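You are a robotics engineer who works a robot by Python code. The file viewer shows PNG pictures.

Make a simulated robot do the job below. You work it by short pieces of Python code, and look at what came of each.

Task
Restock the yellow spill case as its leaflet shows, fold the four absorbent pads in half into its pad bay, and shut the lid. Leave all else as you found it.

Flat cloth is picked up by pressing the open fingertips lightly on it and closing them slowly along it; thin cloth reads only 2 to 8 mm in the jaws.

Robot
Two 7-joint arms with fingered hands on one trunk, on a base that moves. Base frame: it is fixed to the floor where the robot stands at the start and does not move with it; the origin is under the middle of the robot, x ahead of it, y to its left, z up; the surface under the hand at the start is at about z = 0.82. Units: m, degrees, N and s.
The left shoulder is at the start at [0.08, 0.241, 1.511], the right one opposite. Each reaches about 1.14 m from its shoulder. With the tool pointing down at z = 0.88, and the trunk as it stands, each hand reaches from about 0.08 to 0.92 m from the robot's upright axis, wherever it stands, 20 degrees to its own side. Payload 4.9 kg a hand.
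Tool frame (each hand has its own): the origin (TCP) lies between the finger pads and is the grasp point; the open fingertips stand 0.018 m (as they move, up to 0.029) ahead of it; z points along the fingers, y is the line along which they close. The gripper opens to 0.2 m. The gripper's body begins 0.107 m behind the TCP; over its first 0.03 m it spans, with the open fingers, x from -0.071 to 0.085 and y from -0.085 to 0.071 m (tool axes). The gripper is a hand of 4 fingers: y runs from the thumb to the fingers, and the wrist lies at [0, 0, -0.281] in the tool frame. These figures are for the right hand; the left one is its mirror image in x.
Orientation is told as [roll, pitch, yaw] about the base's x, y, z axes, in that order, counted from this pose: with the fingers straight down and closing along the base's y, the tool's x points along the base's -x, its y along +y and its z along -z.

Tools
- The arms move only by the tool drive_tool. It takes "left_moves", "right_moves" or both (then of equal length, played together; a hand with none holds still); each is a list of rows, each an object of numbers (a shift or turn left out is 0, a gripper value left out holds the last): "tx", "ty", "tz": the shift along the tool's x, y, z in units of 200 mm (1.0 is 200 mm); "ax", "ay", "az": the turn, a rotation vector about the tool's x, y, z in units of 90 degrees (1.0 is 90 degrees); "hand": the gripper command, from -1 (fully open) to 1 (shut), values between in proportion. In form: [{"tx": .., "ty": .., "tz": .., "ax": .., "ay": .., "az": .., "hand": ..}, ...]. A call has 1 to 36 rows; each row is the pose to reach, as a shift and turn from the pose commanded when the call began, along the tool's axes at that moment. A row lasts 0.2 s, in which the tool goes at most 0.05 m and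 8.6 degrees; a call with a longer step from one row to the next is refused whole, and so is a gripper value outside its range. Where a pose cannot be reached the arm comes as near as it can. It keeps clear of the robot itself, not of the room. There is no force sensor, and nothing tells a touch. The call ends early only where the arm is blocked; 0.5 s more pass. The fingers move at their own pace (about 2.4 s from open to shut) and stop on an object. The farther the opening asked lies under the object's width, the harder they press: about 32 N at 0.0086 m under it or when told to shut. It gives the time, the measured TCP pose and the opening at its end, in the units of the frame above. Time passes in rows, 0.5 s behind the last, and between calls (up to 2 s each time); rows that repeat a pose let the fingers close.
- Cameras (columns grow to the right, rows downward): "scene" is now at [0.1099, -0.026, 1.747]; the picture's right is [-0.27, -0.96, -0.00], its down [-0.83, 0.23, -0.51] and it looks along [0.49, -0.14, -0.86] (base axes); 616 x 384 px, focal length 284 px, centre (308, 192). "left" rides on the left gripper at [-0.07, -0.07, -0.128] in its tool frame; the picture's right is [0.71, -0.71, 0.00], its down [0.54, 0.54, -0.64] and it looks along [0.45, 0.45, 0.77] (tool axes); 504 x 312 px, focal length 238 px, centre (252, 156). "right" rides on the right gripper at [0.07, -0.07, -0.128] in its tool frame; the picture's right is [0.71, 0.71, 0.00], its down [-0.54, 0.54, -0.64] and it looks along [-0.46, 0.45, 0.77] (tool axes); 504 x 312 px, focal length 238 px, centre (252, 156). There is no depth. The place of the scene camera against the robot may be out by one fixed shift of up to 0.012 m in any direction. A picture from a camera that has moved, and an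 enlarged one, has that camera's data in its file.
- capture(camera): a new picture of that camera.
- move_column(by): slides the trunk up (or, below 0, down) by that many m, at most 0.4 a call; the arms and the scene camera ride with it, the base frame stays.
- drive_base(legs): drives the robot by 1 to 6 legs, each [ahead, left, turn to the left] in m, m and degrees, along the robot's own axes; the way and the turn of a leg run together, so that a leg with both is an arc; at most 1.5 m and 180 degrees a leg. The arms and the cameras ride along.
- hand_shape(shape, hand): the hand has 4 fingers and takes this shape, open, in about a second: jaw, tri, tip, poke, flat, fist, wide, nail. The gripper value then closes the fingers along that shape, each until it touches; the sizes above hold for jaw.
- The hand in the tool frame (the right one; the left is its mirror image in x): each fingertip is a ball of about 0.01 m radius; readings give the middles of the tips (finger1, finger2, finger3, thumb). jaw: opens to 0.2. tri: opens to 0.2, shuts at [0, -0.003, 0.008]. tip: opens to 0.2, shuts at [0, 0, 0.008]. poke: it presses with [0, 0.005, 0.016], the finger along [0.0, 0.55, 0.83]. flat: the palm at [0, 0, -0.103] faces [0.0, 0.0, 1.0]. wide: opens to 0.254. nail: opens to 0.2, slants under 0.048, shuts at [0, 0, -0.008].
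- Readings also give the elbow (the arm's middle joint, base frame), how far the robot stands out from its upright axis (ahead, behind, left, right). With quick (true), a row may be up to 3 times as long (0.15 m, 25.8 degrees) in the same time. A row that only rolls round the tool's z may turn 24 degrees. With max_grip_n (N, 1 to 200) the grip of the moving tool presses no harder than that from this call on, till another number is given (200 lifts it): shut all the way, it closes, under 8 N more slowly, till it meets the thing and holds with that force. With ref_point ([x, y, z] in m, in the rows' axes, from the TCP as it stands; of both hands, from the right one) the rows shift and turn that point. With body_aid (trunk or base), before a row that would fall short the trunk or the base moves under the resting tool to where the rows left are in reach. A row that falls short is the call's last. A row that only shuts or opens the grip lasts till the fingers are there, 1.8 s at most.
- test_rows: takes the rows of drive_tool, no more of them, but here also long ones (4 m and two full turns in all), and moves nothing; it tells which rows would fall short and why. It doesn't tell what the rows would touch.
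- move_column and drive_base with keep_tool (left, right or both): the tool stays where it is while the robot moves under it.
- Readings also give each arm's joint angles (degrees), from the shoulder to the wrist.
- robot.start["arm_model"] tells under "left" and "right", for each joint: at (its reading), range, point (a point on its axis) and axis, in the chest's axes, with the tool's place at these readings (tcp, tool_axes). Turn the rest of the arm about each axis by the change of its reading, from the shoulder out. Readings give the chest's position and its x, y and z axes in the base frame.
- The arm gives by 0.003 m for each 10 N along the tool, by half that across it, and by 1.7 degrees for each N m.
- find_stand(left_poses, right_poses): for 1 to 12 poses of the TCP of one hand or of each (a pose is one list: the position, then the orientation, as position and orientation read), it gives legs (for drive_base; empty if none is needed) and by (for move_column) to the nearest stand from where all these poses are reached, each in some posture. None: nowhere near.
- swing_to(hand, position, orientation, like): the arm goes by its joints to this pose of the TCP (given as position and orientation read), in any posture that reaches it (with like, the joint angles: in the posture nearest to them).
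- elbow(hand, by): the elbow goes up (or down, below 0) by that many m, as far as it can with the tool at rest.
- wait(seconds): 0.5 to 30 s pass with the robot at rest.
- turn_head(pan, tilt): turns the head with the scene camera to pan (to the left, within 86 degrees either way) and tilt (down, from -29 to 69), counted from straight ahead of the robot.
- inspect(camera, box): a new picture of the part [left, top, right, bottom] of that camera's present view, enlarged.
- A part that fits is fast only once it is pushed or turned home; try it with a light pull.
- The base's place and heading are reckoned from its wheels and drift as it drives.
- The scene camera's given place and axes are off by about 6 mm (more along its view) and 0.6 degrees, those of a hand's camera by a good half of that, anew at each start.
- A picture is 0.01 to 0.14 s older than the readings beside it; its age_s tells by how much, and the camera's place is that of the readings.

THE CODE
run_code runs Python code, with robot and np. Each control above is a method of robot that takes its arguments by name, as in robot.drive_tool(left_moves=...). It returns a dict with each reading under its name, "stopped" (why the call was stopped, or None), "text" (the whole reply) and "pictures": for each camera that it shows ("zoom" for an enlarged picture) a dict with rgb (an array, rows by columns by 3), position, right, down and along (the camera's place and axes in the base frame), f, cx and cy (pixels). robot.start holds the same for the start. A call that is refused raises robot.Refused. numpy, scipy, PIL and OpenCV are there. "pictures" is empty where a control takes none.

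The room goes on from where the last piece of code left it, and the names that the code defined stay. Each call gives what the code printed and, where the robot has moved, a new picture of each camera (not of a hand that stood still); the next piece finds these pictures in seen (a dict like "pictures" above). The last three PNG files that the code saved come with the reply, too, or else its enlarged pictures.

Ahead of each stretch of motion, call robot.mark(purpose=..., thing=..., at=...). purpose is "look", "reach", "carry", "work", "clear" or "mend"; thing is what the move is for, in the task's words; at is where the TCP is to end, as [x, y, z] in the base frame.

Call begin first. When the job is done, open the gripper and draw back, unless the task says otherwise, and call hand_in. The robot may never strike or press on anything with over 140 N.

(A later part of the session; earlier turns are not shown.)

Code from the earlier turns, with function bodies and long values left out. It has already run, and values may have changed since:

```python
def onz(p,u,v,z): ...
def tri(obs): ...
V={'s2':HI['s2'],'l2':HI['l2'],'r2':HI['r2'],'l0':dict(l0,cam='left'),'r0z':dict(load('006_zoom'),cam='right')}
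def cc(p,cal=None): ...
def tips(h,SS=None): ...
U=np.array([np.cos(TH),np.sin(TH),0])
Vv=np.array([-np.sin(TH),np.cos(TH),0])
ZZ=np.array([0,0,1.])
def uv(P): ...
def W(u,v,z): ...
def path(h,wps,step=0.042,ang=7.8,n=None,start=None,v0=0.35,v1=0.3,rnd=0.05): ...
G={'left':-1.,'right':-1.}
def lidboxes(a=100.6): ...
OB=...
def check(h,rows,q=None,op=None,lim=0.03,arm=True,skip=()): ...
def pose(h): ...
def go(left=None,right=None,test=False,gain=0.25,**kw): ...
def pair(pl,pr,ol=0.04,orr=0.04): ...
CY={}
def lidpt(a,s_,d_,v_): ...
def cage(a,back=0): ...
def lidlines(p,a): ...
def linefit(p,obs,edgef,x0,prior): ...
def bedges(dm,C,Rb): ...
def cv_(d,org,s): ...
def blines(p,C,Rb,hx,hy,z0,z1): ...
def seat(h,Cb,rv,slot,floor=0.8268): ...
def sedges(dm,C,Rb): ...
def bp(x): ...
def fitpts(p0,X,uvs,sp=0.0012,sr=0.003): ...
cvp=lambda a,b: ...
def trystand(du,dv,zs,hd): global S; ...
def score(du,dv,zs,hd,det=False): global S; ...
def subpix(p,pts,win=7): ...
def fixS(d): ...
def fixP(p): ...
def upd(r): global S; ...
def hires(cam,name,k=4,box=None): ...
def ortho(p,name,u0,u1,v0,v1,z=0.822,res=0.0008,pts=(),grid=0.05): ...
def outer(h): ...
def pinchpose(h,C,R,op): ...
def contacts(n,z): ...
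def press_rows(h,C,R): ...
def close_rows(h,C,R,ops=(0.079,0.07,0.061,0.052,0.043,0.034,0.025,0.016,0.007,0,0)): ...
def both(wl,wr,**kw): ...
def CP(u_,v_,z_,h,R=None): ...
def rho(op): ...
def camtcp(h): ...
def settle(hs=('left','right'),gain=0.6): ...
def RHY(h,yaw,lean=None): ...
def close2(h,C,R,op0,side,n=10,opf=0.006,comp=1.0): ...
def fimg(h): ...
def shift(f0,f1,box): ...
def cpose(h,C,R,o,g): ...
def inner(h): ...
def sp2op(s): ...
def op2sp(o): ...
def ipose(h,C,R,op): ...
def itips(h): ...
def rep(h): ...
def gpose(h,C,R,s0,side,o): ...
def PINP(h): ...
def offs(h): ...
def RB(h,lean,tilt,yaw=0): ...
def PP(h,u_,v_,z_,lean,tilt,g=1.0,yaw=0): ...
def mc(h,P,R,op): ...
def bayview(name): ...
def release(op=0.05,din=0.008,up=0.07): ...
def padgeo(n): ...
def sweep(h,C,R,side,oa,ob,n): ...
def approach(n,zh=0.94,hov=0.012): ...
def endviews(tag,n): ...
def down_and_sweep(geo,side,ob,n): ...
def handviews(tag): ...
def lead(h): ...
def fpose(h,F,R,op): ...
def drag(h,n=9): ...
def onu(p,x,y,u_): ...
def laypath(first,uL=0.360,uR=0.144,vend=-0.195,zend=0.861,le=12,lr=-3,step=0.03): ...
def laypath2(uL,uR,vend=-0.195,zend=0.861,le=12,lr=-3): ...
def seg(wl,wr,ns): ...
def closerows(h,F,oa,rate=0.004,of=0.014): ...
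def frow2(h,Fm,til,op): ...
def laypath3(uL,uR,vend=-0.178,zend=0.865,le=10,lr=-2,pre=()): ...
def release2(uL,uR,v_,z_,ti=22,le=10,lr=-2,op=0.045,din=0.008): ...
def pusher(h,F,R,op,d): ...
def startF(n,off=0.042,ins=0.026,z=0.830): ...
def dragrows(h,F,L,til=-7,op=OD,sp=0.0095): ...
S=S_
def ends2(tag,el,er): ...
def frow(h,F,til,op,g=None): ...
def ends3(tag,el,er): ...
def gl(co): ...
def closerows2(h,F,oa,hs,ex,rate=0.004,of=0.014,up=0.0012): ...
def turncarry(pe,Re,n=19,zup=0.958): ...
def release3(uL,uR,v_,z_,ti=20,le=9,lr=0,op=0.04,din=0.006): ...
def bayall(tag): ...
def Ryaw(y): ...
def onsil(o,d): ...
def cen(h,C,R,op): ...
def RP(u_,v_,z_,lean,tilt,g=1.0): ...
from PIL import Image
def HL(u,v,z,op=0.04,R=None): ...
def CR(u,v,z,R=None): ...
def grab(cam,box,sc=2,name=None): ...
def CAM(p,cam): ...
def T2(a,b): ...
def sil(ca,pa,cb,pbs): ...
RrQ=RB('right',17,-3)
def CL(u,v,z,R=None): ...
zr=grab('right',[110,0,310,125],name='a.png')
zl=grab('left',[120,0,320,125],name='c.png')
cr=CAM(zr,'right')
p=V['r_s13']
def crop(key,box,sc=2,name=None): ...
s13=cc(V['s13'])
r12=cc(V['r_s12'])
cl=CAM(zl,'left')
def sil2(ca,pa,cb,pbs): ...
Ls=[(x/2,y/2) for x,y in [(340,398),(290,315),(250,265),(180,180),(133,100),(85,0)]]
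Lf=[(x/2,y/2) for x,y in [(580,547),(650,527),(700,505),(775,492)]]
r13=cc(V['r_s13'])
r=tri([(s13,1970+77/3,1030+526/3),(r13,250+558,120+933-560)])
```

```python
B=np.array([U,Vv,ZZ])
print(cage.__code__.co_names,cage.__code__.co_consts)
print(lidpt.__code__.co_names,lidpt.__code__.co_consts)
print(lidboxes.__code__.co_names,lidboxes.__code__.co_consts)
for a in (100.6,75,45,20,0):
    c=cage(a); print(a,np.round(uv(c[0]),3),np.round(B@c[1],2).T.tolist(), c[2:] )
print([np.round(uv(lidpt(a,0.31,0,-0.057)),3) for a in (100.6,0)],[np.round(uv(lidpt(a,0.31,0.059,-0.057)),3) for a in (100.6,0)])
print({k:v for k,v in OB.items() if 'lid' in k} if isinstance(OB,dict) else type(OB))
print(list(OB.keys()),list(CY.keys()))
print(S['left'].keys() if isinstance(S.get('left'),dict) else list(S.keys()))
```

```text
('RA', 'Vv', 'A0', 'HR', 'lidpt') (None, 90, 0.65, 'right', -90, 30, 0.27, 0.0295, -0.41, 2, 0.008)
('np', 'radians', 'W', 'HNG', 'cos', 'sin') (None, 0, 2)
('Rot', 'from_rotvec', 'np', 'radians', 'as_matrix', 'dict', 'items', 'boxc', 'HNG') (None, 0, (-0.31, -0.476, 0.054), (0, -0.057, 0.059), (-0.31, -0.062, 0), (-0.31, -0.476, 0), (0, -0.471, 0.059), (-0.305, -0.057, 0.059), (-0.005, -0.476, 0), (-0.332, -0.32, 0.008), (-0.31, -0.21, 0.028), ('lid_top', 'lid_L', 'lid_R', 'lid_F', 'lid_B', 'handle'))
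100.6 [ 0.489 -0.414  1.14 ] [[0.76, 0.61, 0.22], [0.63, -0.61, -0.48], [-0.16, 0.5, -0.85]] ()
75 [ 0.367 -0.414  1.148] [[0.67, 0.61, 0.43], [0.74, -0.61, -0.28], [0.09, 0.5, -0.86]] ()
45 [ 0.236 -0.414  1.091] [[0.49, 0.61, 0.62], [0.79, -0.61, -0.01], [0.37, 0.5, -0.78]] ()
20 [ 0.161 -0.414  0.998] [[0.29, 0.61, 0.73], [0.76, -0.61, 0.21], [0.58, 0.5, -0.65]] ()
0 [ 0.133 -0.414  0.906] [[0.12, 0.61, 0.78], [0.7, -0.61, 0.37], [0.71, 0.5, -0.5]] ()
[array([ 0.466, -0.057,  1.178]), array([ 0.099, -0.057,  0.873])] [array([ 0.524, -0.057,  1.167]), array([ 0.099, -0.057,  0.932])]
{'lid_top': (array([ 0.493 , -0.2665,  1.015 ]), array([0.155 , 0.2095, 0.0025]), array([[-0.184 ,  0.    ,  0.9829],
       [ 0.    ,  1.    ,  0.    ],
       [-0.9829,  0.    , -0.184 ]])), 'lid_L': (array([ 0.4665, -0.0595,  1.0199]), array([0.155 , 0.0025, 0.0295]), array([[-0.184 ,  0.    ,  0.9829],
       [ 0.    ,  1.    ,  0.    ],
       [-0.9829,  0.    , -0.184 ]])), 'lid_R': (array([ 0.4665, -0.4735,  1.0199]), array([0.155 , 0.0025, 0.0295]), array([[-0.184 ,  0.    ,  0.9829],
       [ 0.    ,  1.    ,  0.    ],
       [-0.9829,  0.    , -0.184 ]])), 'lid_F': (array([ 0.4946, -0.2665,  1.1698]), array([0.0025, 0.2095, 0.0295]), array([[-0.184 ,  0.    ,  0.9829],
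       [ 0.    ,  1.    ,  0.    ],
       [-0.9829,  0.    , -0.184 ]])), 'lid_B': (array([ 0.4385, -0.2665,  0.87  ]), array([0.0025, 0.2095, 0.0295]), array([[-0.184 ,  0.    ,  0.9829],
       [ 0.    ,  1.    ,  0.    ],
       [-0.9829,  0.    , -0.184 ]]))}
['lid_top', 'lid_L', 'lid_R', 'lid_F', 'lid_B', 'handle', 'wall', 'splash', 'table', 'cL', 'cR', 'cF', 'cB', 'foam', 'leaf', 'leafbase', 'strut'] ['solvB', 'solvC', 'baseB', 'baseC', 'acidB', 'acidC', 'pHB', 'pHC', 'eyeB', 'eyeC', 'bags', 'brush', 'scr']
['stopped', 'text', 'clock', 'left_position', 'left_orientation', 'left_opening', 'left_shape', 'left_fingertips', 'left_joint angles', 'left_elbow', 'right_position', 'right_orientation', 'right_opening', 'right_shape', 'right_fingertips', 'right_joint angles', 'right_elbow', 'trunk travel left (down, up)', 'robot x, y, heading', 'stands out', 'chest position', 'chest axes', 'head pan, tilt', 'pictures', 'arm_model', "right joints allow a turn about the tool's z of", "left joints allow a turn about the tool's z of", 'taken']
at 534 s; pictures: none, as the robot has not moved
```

```python
RlS=RB('left',4,0)
wl=[cen('left',W(0.352,-0.140,0.905),RlS,0.02),cen('left',W(0.356,-0.156,0.872),RlS,0.016),cen('left',W(0.357,-0.158,0.851),RlS,0.016)]
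RrW=RB('right',14,0)
wr=[cen('right',W(0.165,-0.15,1.00),RrQ,0.05),cen('right',W(0.19,-0.27,1.07),RrW,0.06),cen('right',W(0.20,-0.31,1.10),RrW,0.06)]
pl=path('left',wl,step=0.02,rnd=0.02,n=9); pr=path('right',wr,n=9)
pair(pl,pr,0.03,0.06); check('left',pl,lim=0.02); check('right',pr,lim=0.03)
dr=[cen('left',W(0.357,v,z),RlS,0.016) for v,z in [(-0.166,0.851),(-0.176,0.853),(-0.187,0.855),(-0.198,0.857)]]
check('left',dr,lim=0.02)
print([np.round(uv(r[0]),3) for r in pl])
```

```text
arms apart (0.009, 2)
left 9 rows; close: {'lid_B': (0.016, 8), 'cB': (0.012, 8)} ik err 0.0 q [  13.   68. -101.   84.   65.  -79.   59.] elbow [0.39 0.24 1.24]
right 9 rows; close: {} ik err 0.0 q [ 71.  85. -92. 130.  78. -80. -13.] elbow [-0.24 -0.49  1.37]
left 4 rows; close: {'lid_B': (0.016, 0), 'cB': (0.012, 0)} ik err 0.0 q [  7.  69. -98.  78.  67. -79.  57.] elbow [0.38 0.2  1.24]
[array([ 0.346, -0.113,  0.938]), array([ 0.347, -0.121,  0.931]), array([ 0.349, -0.131,  0.921]), array([ 0.351, -0.14 ,  0.91 ]), array([ 0.353, -0.147,  0.898]), array([ 0.355, -0.152,  0.885]), array([ 0.356, -0.156,  0.874]), array([ 0.356, -0.157,  0.865]), array([ 0.356, -0.158,  0.859])]
at 534 s; pictures: none, as the robot has not moved
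```

```python
wr=[cen('right',W(0.135,-0.17,0.995),RrQ,0.05),cen('right',W(0.17,-0.28,1.07),RrW,0.06),cen('right',W(0.20,-0.32,1.10),RrW,0.06)]
pl=path('left',wl,step=0.02,rnd=0.02,n=10); pr=path('right',wr,n=10)
pair(pl,pr,0.03,0.06); check('right',pr,lim=0.03)
robot.mark(purpose='reach',thing='white absorbent pad',at=[float(x) for x in pl[-1][0]])
go(left=pl,right=pr)
rep('left'); print([np.round(uv(t),3) for t in tips('left')])
bayall('s14')
```

```text
arms apart (0.029, 2)
right 10 rows; close: {} ik err 0.0 q [ 71.  87. -93. 129.  79. -77. -14.] elbow [-0.25 -0.49  1.39]
left 10 rows; at uv [ 0.3573 -0.1577  0.8591] err mm [0.8 0.3 0.1] deg [-0.   0.   0.1] open 0.0164 q [13.9, 68.3, -100.5, 85.9, 64.6, -79.4, 59.5] elbow uv [0.391 0.246 1.24 ] t 536.1
right 10 rows; at uv [ 0.197  -0.3218  1.1065] err mm [-1.  -1.8 -1.3] deg [-0.   0.3  0.2] open 0.0581 q [71.2, 88.7, -93.3, 129.3, 79.8, -76.4, -13.6] elbow uv [-0.252 -0.491  1.397] t 536.1
["left joints allow a turn about the tool's z of: [230.0, -150.0]", "right joints allow a turn about the tool's z of: [200.0, -160.0]"]
left open 0.0164 [[-0.017, 0.0001, 0.0077], [0.0004, 0.017, 0.0086], [0.0171, -0.0003, 0.0078], [-0.0002, -0.0178, 0.0082]] 
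  inner [array([ 0.3459, -0.1698,  0.8506]), array([ 0.3451, -0.1453,  0.85  ])] cam-cmd [1.2 0.6 0.4]
[array([ 0.346, -0.17 ,  0.851]), array([ 0.37 , -0.169,  0.851]), array([ 0.37 , -0.145,  0.852]), array([ 0.345, -0.145,  0.85 ])]
at 536 s; pictures: scene, right, left, bay.png, or.png, hands.png
```

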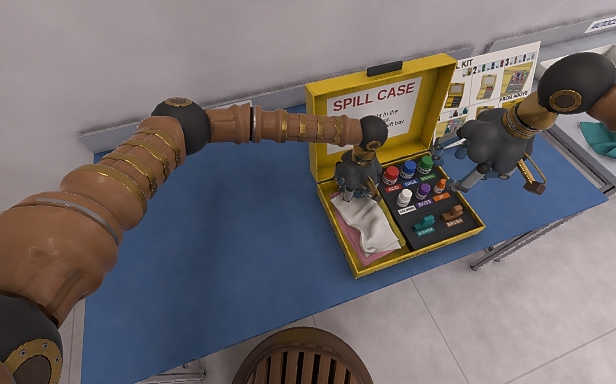

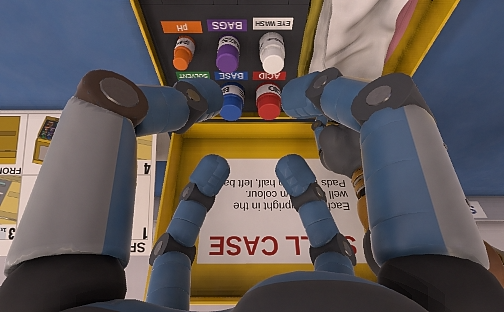

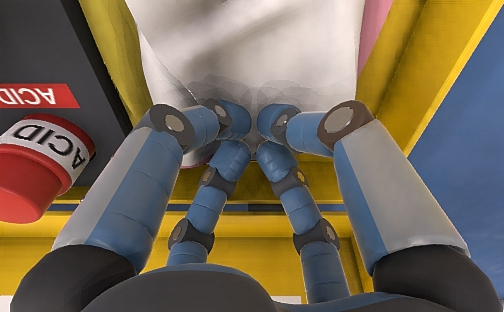

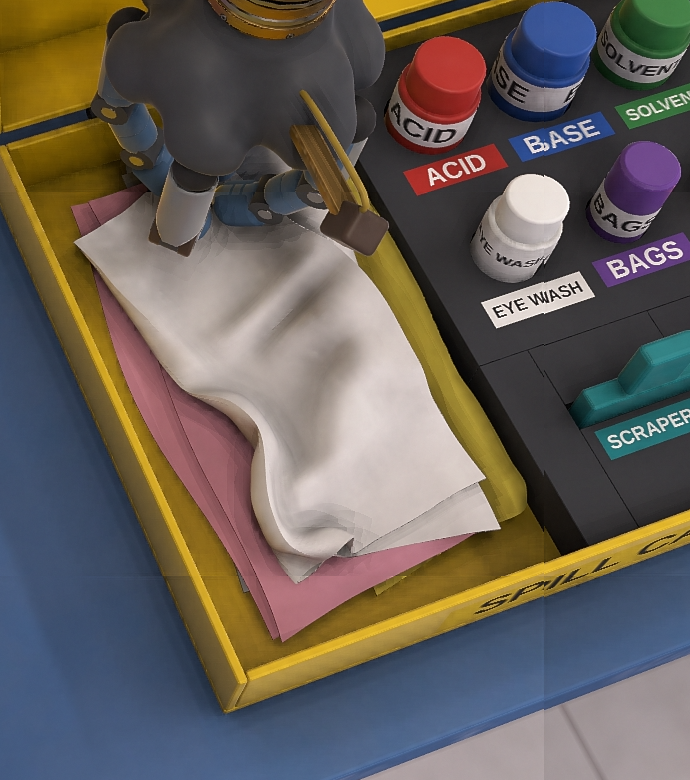

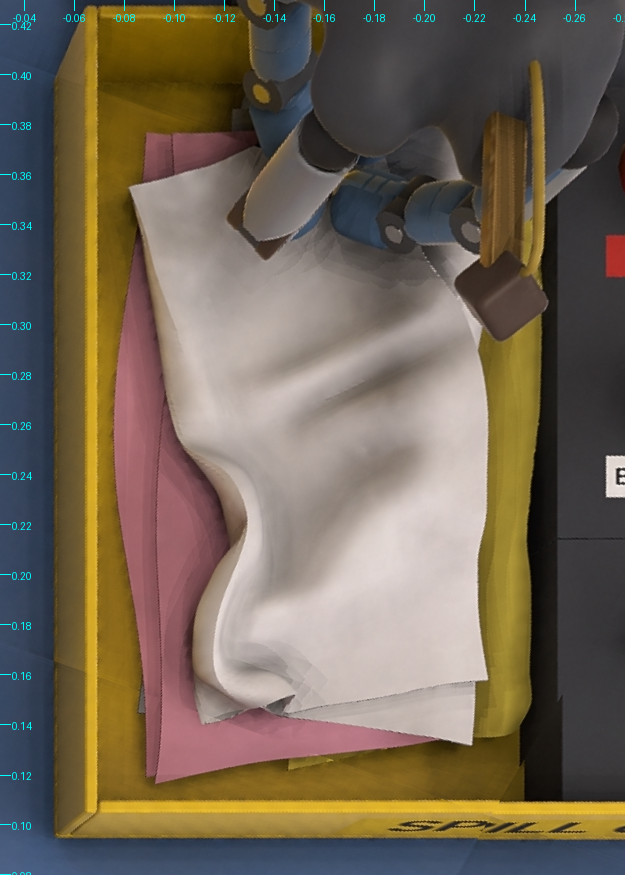

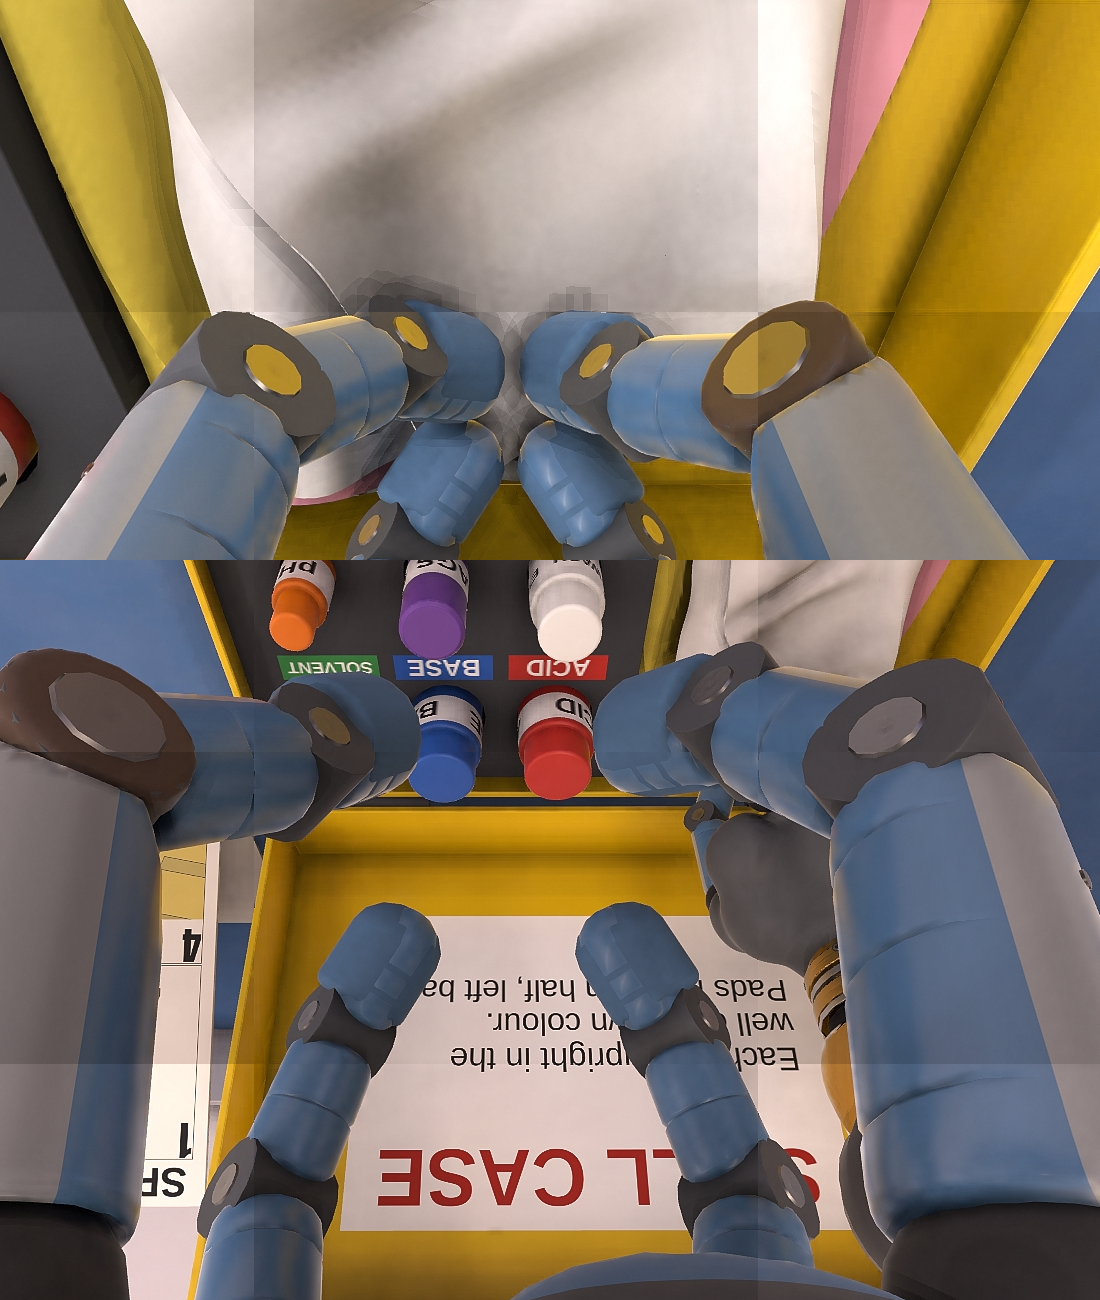

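```python
dr=[cen('left',W(0.357,v,z),RlS,0.016) for v,z in [(-0.163,0.8495),(-0.171,0.8495),(-0.179,0.851)]]
robot.mark(purpose='work',thing='white absorbent pad',at=[float(x) for x in dr[-1][0]])
go(left=dr)
rep('left')
bayall('s15')
```

```text
left 3 rows; at uv [ 0.3566 -0.1797  0.8585] err mm [ 0.2 -0.7 -0.5] deg [-0.   0.   0.1] open 0.0165 q [10.7, 68.8, -99.9, 82.0, 65.8, -78.6, 58.7] elbow uv [0.384 0.226 1.241] t 537.1
["left joints allow a turn about the tool's z of: [230.0, -140.0]"]
left open 0.0165 [[-0.017, 0.0001, 0.0077], [0.0004, 0.017, 0.0086], [0.0171, -0.0003, 0.0078], [-0.0002, -0.0178, 0.0082]] 
  inner [array([ 0.3453, -0.1918,  0.85  ]), array([ 0.3445, -0.1673,  0.8494])] cam-cmd [-0.5  0.6 -1.9]
at 537 s; pictures: scene, left, bay.png, or.png, hands.png
```

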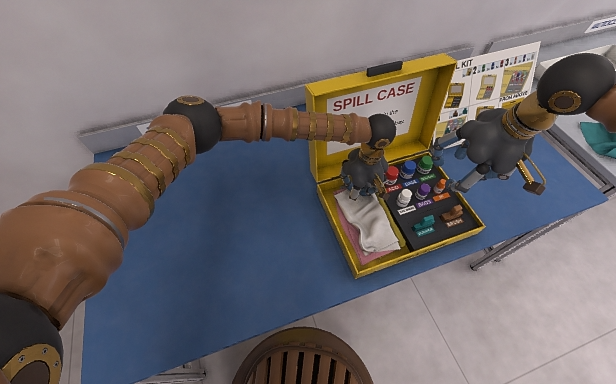

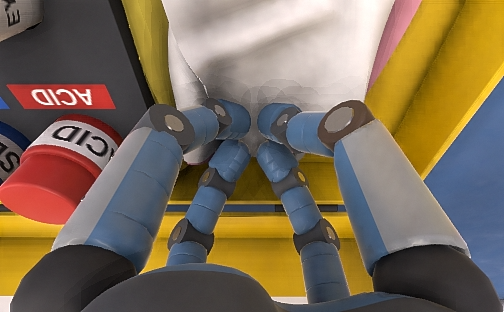

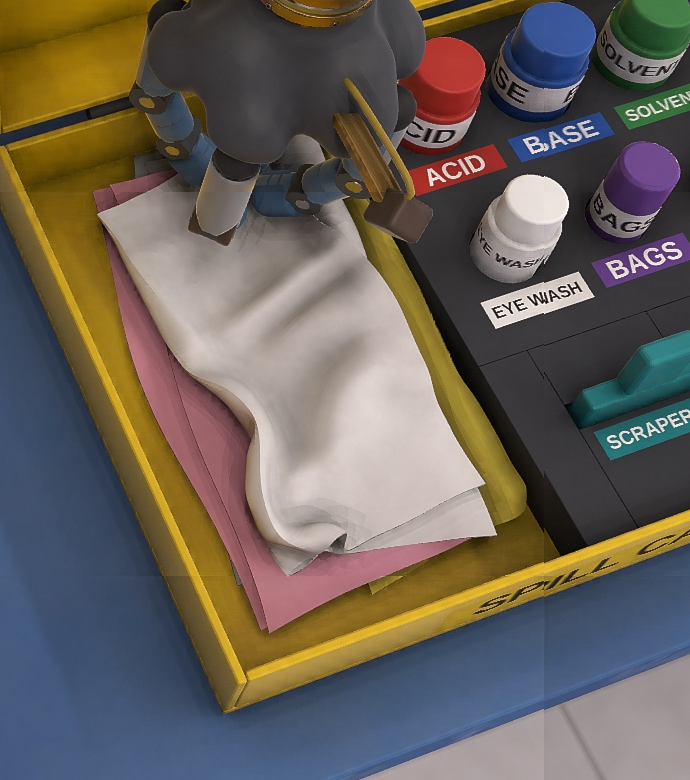

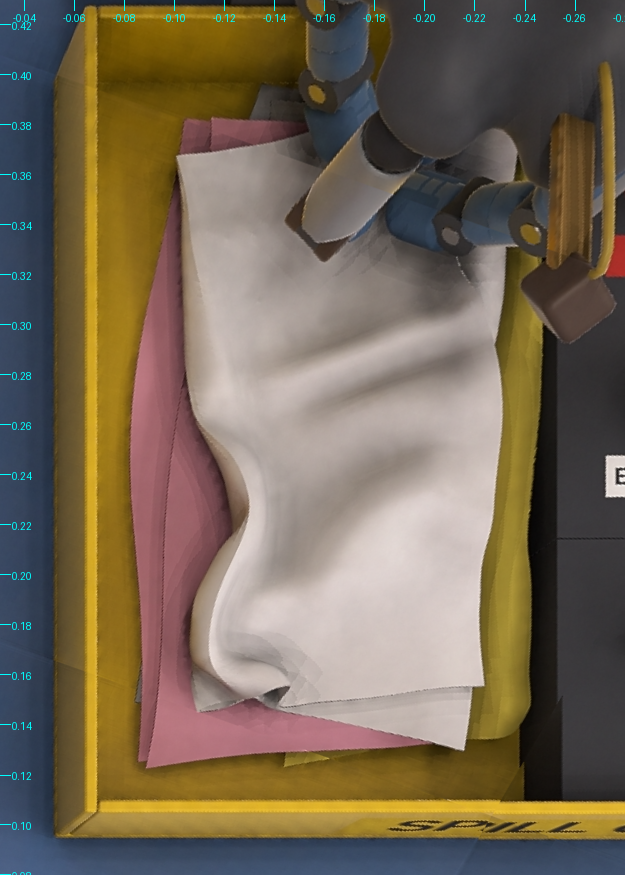

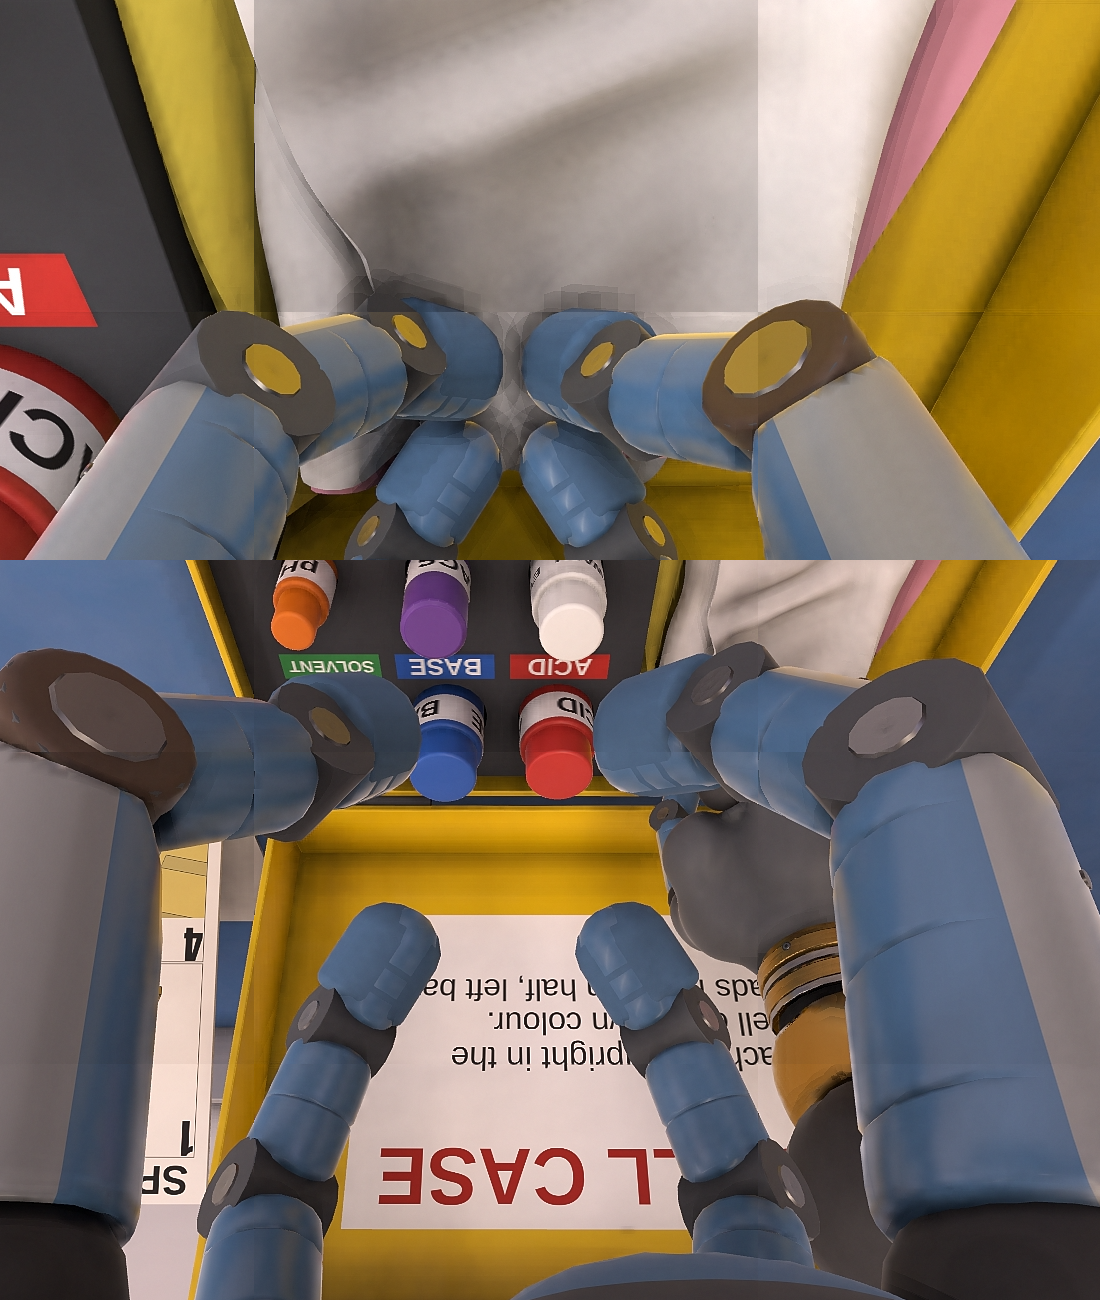

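```python
dP=[-0.5,-0.5,0]
pl0=[tuple(pose('left')[:2])+(G['left'],)]
for le,ti in ((0,18),(3,18),(0,25),(2,25)):
    R=RB('right',le,ti)
    a=[pusher('right',W(0.192,-0.178,z),R,0.08,dP) for z in (0.90,0.841)]
    print(le,ti,np.round(uv(a[1][0]),3)); pair(pl0,a,0.016,0.08); check('right',a,lim=0.02)
    P,R_=a[1][:2]
    print([np.round(uv(P+R_@(np.array(d)*rho(0.08)+[0,0,0.008])),3) for d in ([1,0,0],[0,1,0],[-1,0,0],[0,-1,0])])
```

```text
0 18 [ 0.192 -0.147  0.859]
arms apart (-0.009, 1)
right 2 rows; close: {'table': (0.011, 1)} ik err 0.0 q [  58.   67. -114.  114.   74.  -70.  -13.] elbow [-0.15 -0.44  1.22]
[array([ 0.157, -0.111,  0.863]), array([ 0.227, -0.111,  0.863]), array([ 0.227, -0.178,  0.841]), array([ 0.157, -0.178,  0.841])]
3 18 [ 0.192 -0.147  0.859]
arms apart (-0.004, 1)
right 2 rows; close: {'table': (0.009, 1), 'cF': (0.017, 1)} ik err 0.0 q [  60.   67. -115.  116.   71.  -68.  -12.] elbow [-0.17 -0.44  1.22]
[array([ 0.157, -0.111,  0.861]), array([ 0.227, -0.112,  0.864]), array([ 0.227, -0.179,  0.843]), array([ 0.157, -0.177,  0.839])]
0 25 [ 0.192 -0.15   0.863]
arms apart (-0.019, 1)
right 2 rows; close: {'table': (0.011, 1), 'cF': (0.019, 1)} ik err 0.0 q [  61.   65. -112.  111.   81.  -69.  -21.] elbow [-0.17 -0.44  1.21]
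[array([ 0.157, -0.115,  0.871]), array([ 0.227, -0.115,  0.871]), array([ 0.227, -0.178,  0.841]), array([ 0.157, -0.178,  0.841])]
2 25 [ 0.192 -0.15   0.863]
arms apart (-0.015, 1)
right 2 rows; close: {'table': (0.01, 1), 'cF': (0.017, 1)} ik err 0.0 q [  63.   65. -113.  113.   80.  -67.  -21.] elbow [-0.18 -0.44  1.21]
[array([ 0.157, -0.114,  0.869]), array([ 0.227, -0.115,  0.872]), array([ 0.227, -0.179,  0.842]), array([ 0.157, -0.177,  0.84 ])]
at 537 s; pictures: none, as the robot has not moved
```

```python
dO=[0.5,-0.5,0]
for le,op,u_ in ((17,0.07,0.18),(25,0.07,0.185),(25,0.06,0.19),(32,0.07,0.195)):
    R=RB('right',le,0)
    a=[pusher('right',W(u_,-0.178,z),R,op,dO) for z in (0.90,0.841)]
    print(le,op,np.round(uv(a[1][0]),3)); pair(pl0,a,0.016,op); check('right',a,lim=0.02)
    P,R_=a[1][:2]
    print([np.round(uv(P+R_@(np.array(d)*rho(op)+[0,0,0.008])),3) for d in ([1,0,0],[0,1,0],[-1,0,0],[0,-1,0])])
```

```text
17 0.07 [ 0.208 -0.178  0.858]
arms apart (0.014, 1)
right 2 rows; close: {'table': (0.011, 1), 'foam': (0.013, 1)} ik err 0.0 q [  63.   65. -120.  126.   40.  -71.    2.] elbow [-0.19 -0.44  1.2 ]
[array([ 0.18 , -0.147,  0.841]), array([ 0.24 , -0.147,  0.859]), array([ 0.24 , -0.209,  0.859]), array([ 0.18 , -0.209,  0.841])]
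25 0.07 [ 0.21  -0.178  0.862]
arms apart (0.017, 0)
right 2 rows; close: {'table': (0.011, 1), 'foam': (0.01, 1)} ik err 0.0 q [  70.   61. -123.  128.   30.  -67.    1.] elbow [-0.24 -0.43  1.18]
[array([ 0.185, -0.147,  0.841]), array([ 0.242, -0.147,  0.868]), array([ 0.242, -0.209,  0.868]), array([ 0.185, -0.209,  0.841])]
25 0.06 [ 0.212 -0.178  0.86 ]
arms apart (0.016, 0)
right 2 rows; close: {'table': (0.011, 1), 'foam': (0.011, 1)} ik err 0.0 q [  70.   61. -123.  128.   30.  -67.    1.] elbow [-0.23 -0.43  1.18]
[array([ 0.19 , -0.15 ,  0.841]), array([ 0.241, -0.15 ,  0.865]), array([ 0.241, -0.206,  0.865]), array([ 0.19 , -0.206,  0.841])]
32 0.07 [ 0.217 -0.178  0.864]
arms apart (0.014, 0)
right 2 rows; close: {'table': (0.011, 1), 'foam': (0.007, 1)} ik err 0.0 q [  76.   58. -126.  129.   22.  -62.   -1.] elbow [-0.27 -0.41  1.15]
[array([ 0.195, -0.147,  0.841]), array([ 0.248, -0.147,  0.874]), array([ 0.248, -0.209,  0.874]), array([ 0.195, -0.209,  0.841])]
at 537 s; pictures: none, as the robot has not moved
```

```python
RrH=RB('right',22,0)
wr=[pusher('right',W(0.150,-0.24,0.99),RrH,0.07,dO),pusher('right',W(0.163,-0.178,0.91),RrH,0.07,dO),pusher('right',W(0.179,-0.172,0.862),RrH,0.07,dO)]
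pr=path('right',wr,step=0.04,rnd=0.03)+[pusher('right',W(0.180,-0.172,z),RrH,0.07,dO) for z in (0.850,0.841)]
pair(pl0,pr,0.016,0.07); check('right',pr,lim=0.02)
robot.mark(purpose='mend',thing='absorbent pads',at=[float(x) for x in pr[-1][0]])
go(right=pr,gain=0.0)
rep('right'); print([np.round(uv(t),3) for t in tips('right')])
bayall('s16')
```

```text
arms apart (0.002, 4)
right 11 rows; close: {'table': (0.011, 10), 'foam': (0.016, 10)} ik err 0.0 q [  67.   63. -123.  128.   33.  -69.    3.] elbow [-0.21 -0.43  1.19]
right 11 rows; at uv [ 0.2056 -0.1714  0.861 ] err mm [-0.5  0.6  0.8] deg [-0.1  0.4  0.2] open 0.0684 q [66.1, 63.4, -122.8, 128.6, 32.7, -69.4, 3.6] elbow uv [-0.21  -0.434  1.194] t 539.9
["right joints allow a turn about the tool's z of: [210.0, -230.0]"]
right open 0.0684 [[0.044, -0.0002, 0.0086], [-0.0003, 0.0452, 0.0078], [-0.0455, 0.0001, 0.009], [-0.0003, -0.0427, 0.0077]] 
  inner [array([ 0.2383, -0.1396,  0.8656]), array([ 0.239 , -0.2034,  0.8645])] cam-cmd [ 0.  -1.1  2. ]
[array([ 0.18 , -0.141,  0.841]), array([ 0.238, -0.14 ,  0.866]), array([ 0.239, -0.203,  0.865]), array([ 0.181, -0.202,  0.843])]
at 540 s; pictures: scene, right, bay.png, or.png, hands.png
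```

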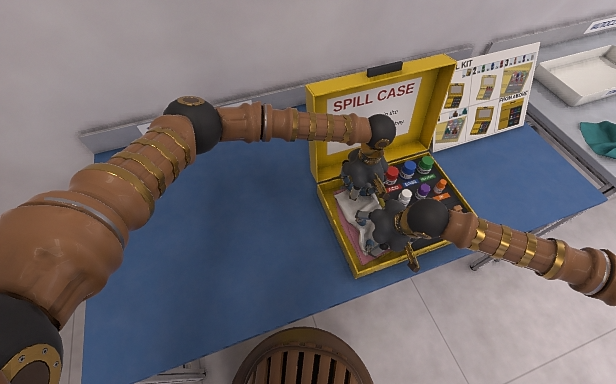

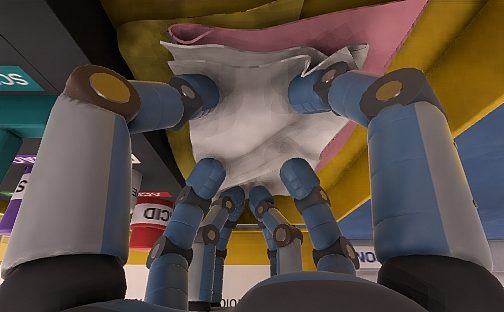

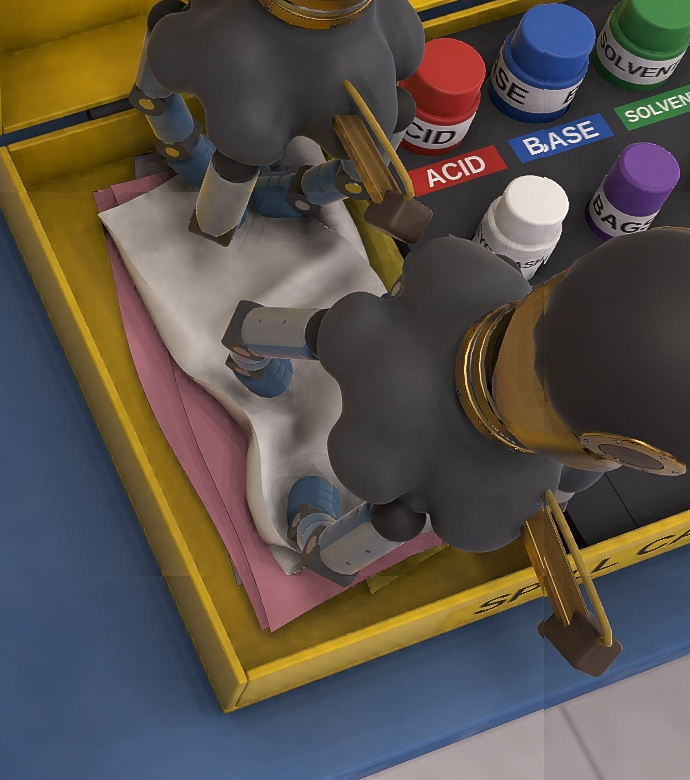

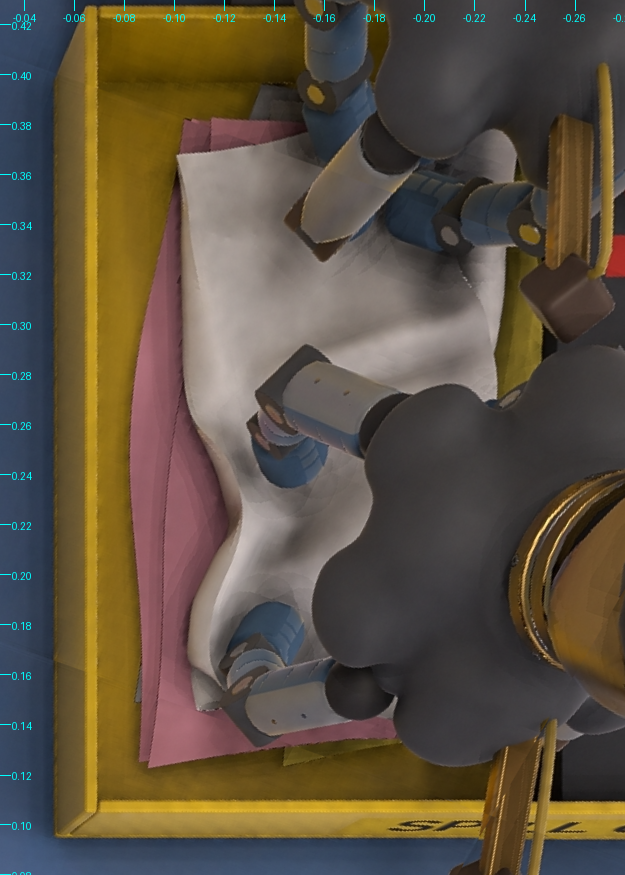

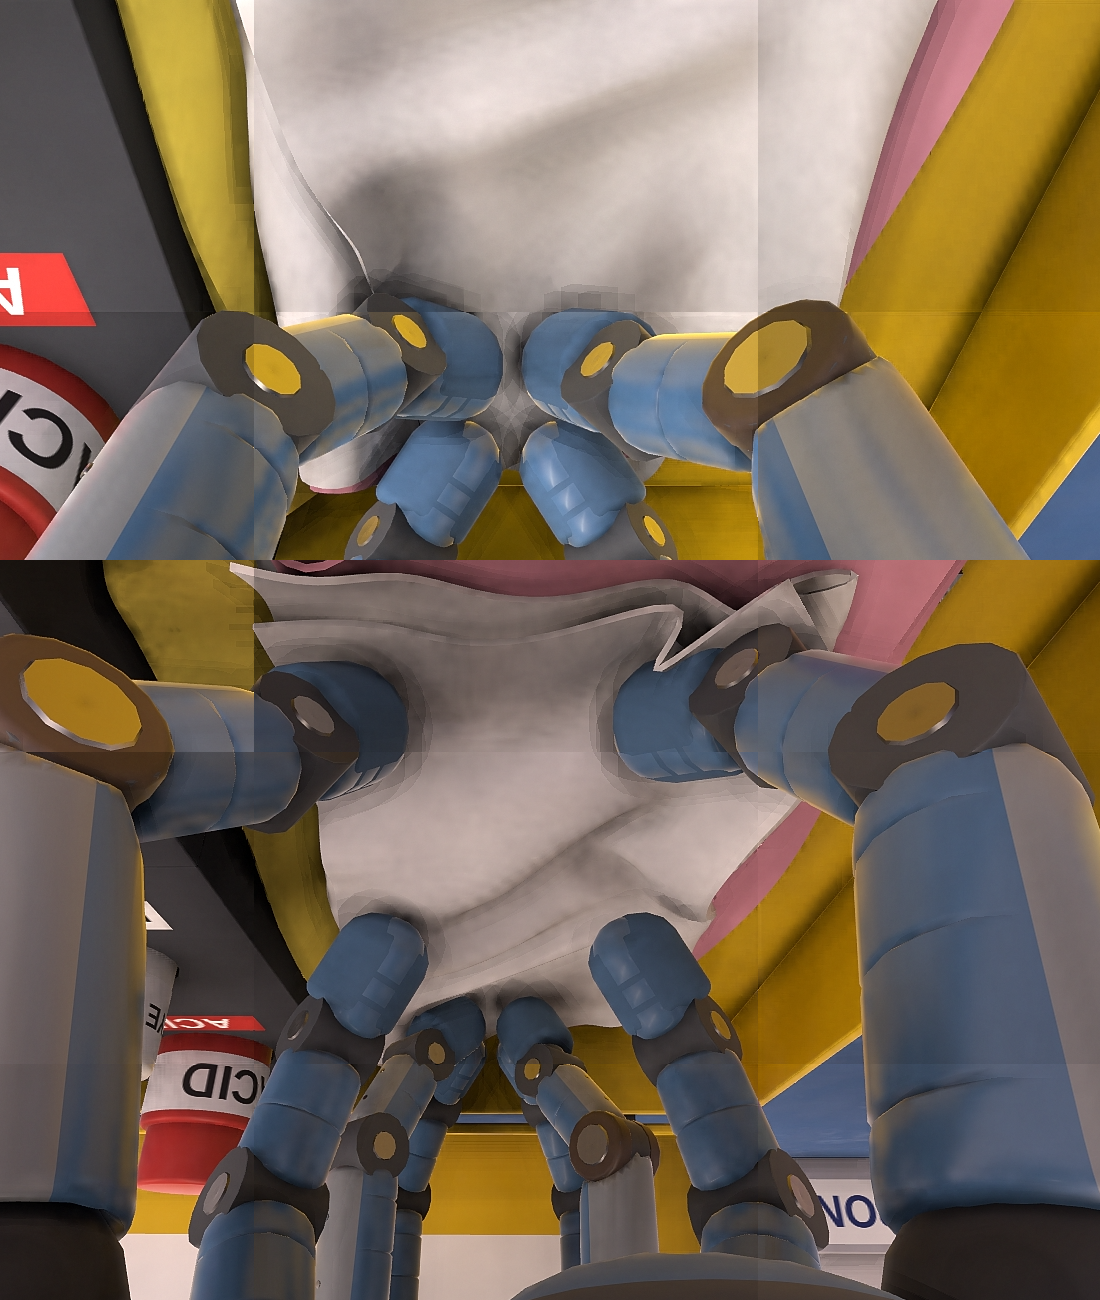

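```python
from scipy.spatial.transform import Rotation as Rot
def RH(t): 
    R=Rot.from_rotvec(np.array(ZZ)*np.radians(5*t)).as_matrix()@RrH
    return pusher('right',W(0.180,-0.172+0.006*t,0.8395),R,0.07,dO)
def LH(t): return cen('left',W(0.357,-0.179-0.018*t,0.851+0.010*t),RlS,0.016)
print(np.cross(U,Vv))
ts=[0,0.2,0.4,0.6]
pl=[LH(t) for t in ts]; pr=[RH(t) for t in ts]
pair(pl,pr,0.016,0.07)
robot.mark(purpose='work',thing='white absorbent pad',at=[float(x) for x in pl[-1][0]])
go(left=pl,right=pr,gain=0.0)
rep('right'); rep('left')
bayall('s17')
```

```text
[ 0. -0.  1.]
arms apart (0.012, 3)
left 4 rows; at uv [ 0.3558 -0.1902  0.8658] err mm [-0.6 -0.4  0.8] deg [-0.   0.   0.1] open 0.0165 q [9.2, 68.9, -98.9, 80.4, 66.2, -79.0, 58.2] elbow uv [0.382 0.216 1.244] t 541.2
right 4 rows; at uv [ 0.2047 -0.1681  0.8612] err mm [-1.5 -1.1  2.5] deg [-0.7  0.3 -0.2] open 0.0692 q [65.4, 64.2, -123.0, 128.6, 33.1, -68.7, 1.9] elbow uv [-0.205 -0.437  1.196] t 541.2
["left joints allow a turn about the tool's z of: [230.0, -140.0]", "right joints allow a turn about the tool's z of: [220.0, -220.0]"]
right open 0.0692 [[0.044, -0.0002, 0.0086], [-0.0003, 0.0452, 0.0078], [-0.0455, 0.0001, 0.009], [-0.0002, -0.0459, 0.0077]] 
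  inner [array([ 0.2359, -0.1348,  0.8654]), array([ 0.2395, -0.1985,  0.865 ])] cam-cmd [-1.6 -1.4  3.7]
left open 0.0165 [[-0.017, 0.0001, 0.0077], [0.0004, 0.017, 0.0086], [0.0171, -0.0003, 0.0078], [-0.0002, -0.0178, 0.0082]] 
  inner [array([ 0.3445, -0.2023,  0.8573]), array([ 0.3437, -0.1778,  0.8567])] cam-cmd [0.1 0.3 0.2]
at 541 s; pictures: scene, right, left, bay.png, or.png, hands.png
```

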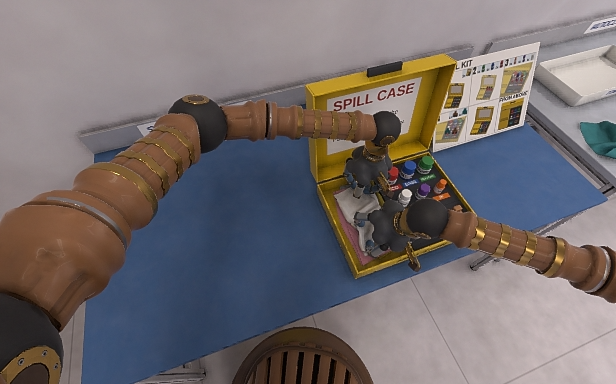

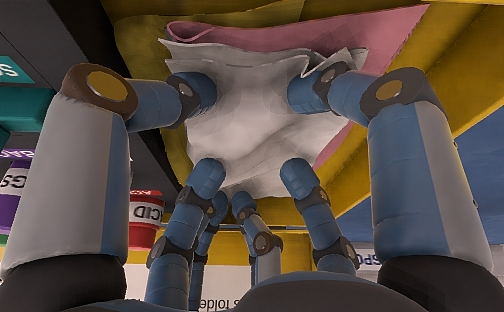

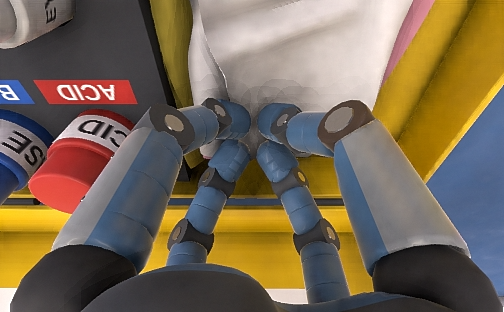

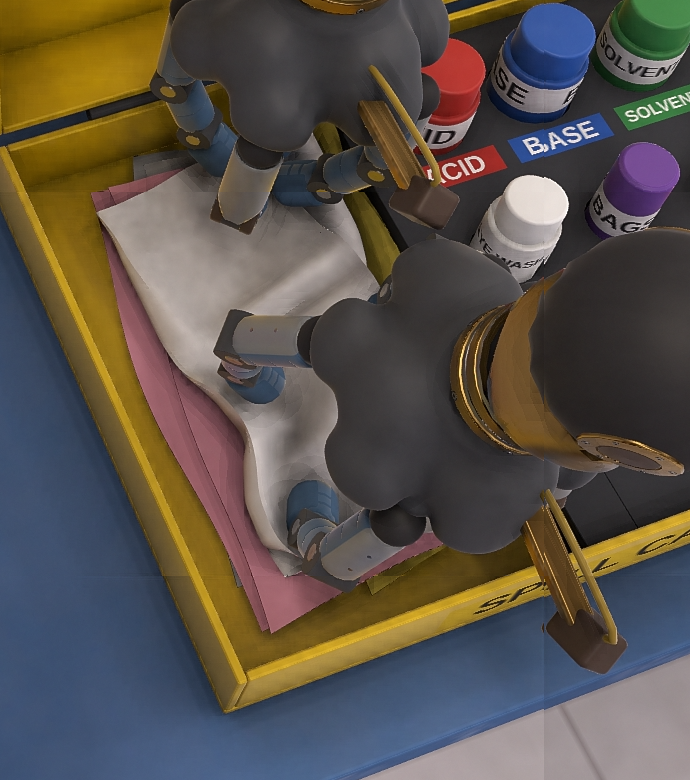

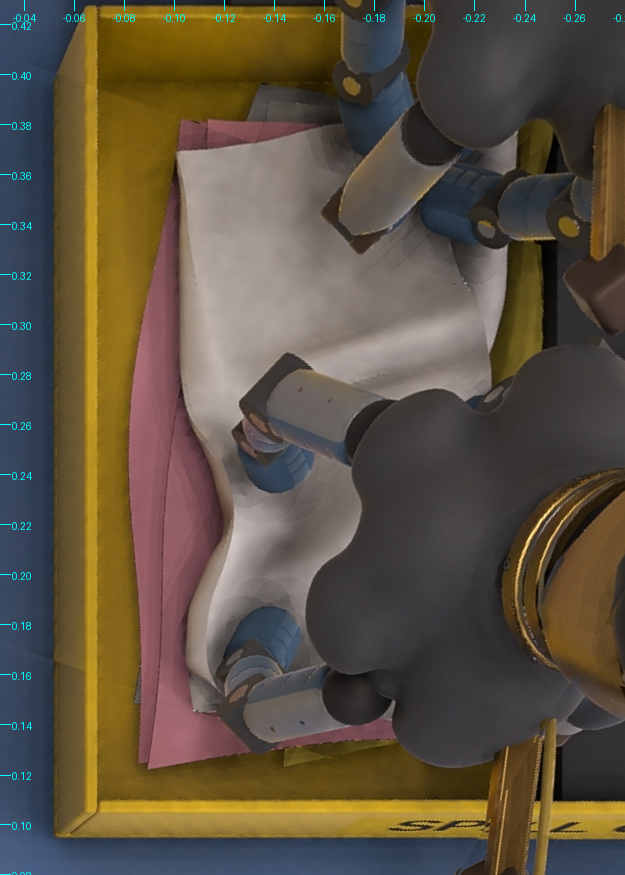

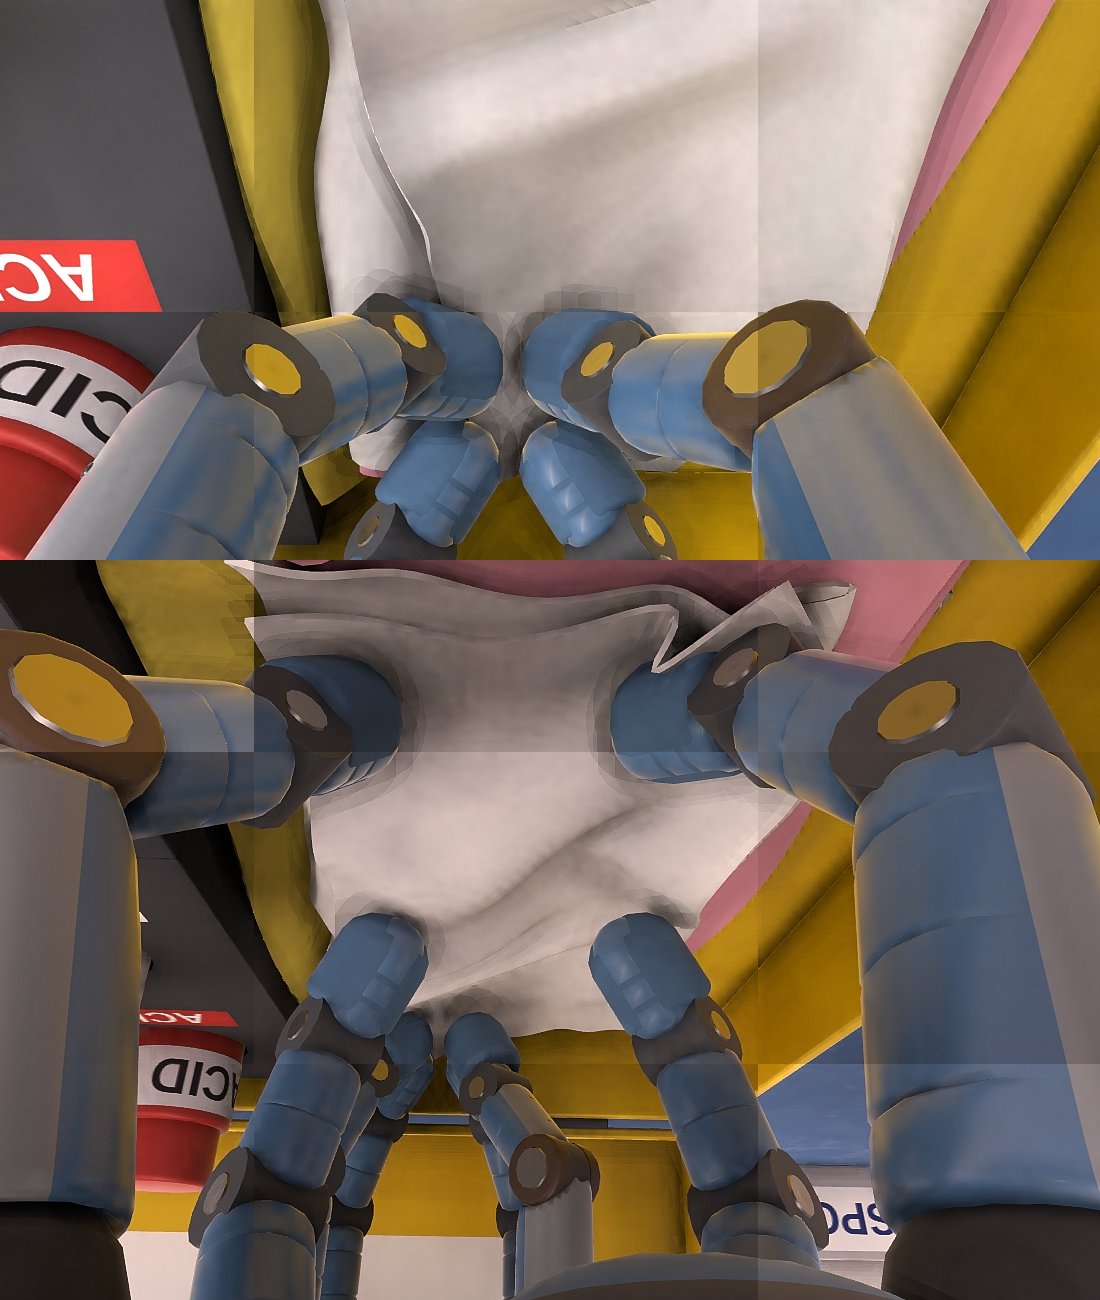

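```python
RlT=RB('left',4,-16); dV=[0.5,-0.5,0]
st=[(-0.176,0.853),(-0.176,0.8475),(-0.184,0.848),(-0.192,0.849),(-0.200,0.8505)]
pl=[pusher('left',W(0.356,-0.177,0.857),RB('left',4,-8),0.016,dV)]+[pusher('left',W(0.356,v,z),RlT,0.016,dV) for v,z in st]
check('left',pl,lim=0.02); pair(pl,[tuple(pose('right')[:2])+(G['right'],)],0.016,0.07)
robot.mark(purpose='work',thing='white absorbent pad',at=[float(x) for x in pl[-1][0]])
go(left=pl,gain=0.0)
rep('left'); print([np.round(uv(t),3) for t in tips('left')])
bayall('s18')
```

```text
left 6 rows; close: {'lid_B': (0.011, 2), 'table': (0.017, 2), 'cB': (0.009, 3), 'foam': (0.011, 5)} ik err 0.0 q [ 17.  65. -99.  88.  57. -66.  60.] elbow [0.39 0.27 1.22]
arms apart (0.014, 2)
left 6 rows; at uv [ 0.3553 -0.209   0.8617] err mm [-0.1  0.7  0.1] deg [0.2 0.2 0.1] open 0.0172 q [17.4, 64.8, -99.2, 88.9, 56.5, -66.8, 61.0] elbow uv [0.391 0.272 1.216] t 542.9
["left joints allow a turn about the tool's z of: [250.0, -140.0]"]
left open 0.0172 [[-0.017, 0.0001, 0.0077], [-0.0005, 0.0184, 0.0082], [0.0182, -0.0002, 0.0074], [-0.0002, -0.0178, 0.0082]] 
  inner [array([ 0.344 , -0.223 ,  0.8568]), array([ 0.3432, -0.1995,  0.8496])] cam-cmd [ 0.4 -0.5  0.7]
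[array([ 0.344, -0.223,  0.857]), array([ 0.369, -0.224,  0.858]), array([ 0.369, -0.198,  0.852]), array([ 0.343, -0.2  ,  0.85 ])]
at 543 s; pictures: scene, left, bay.png, or.png, hands.png
```

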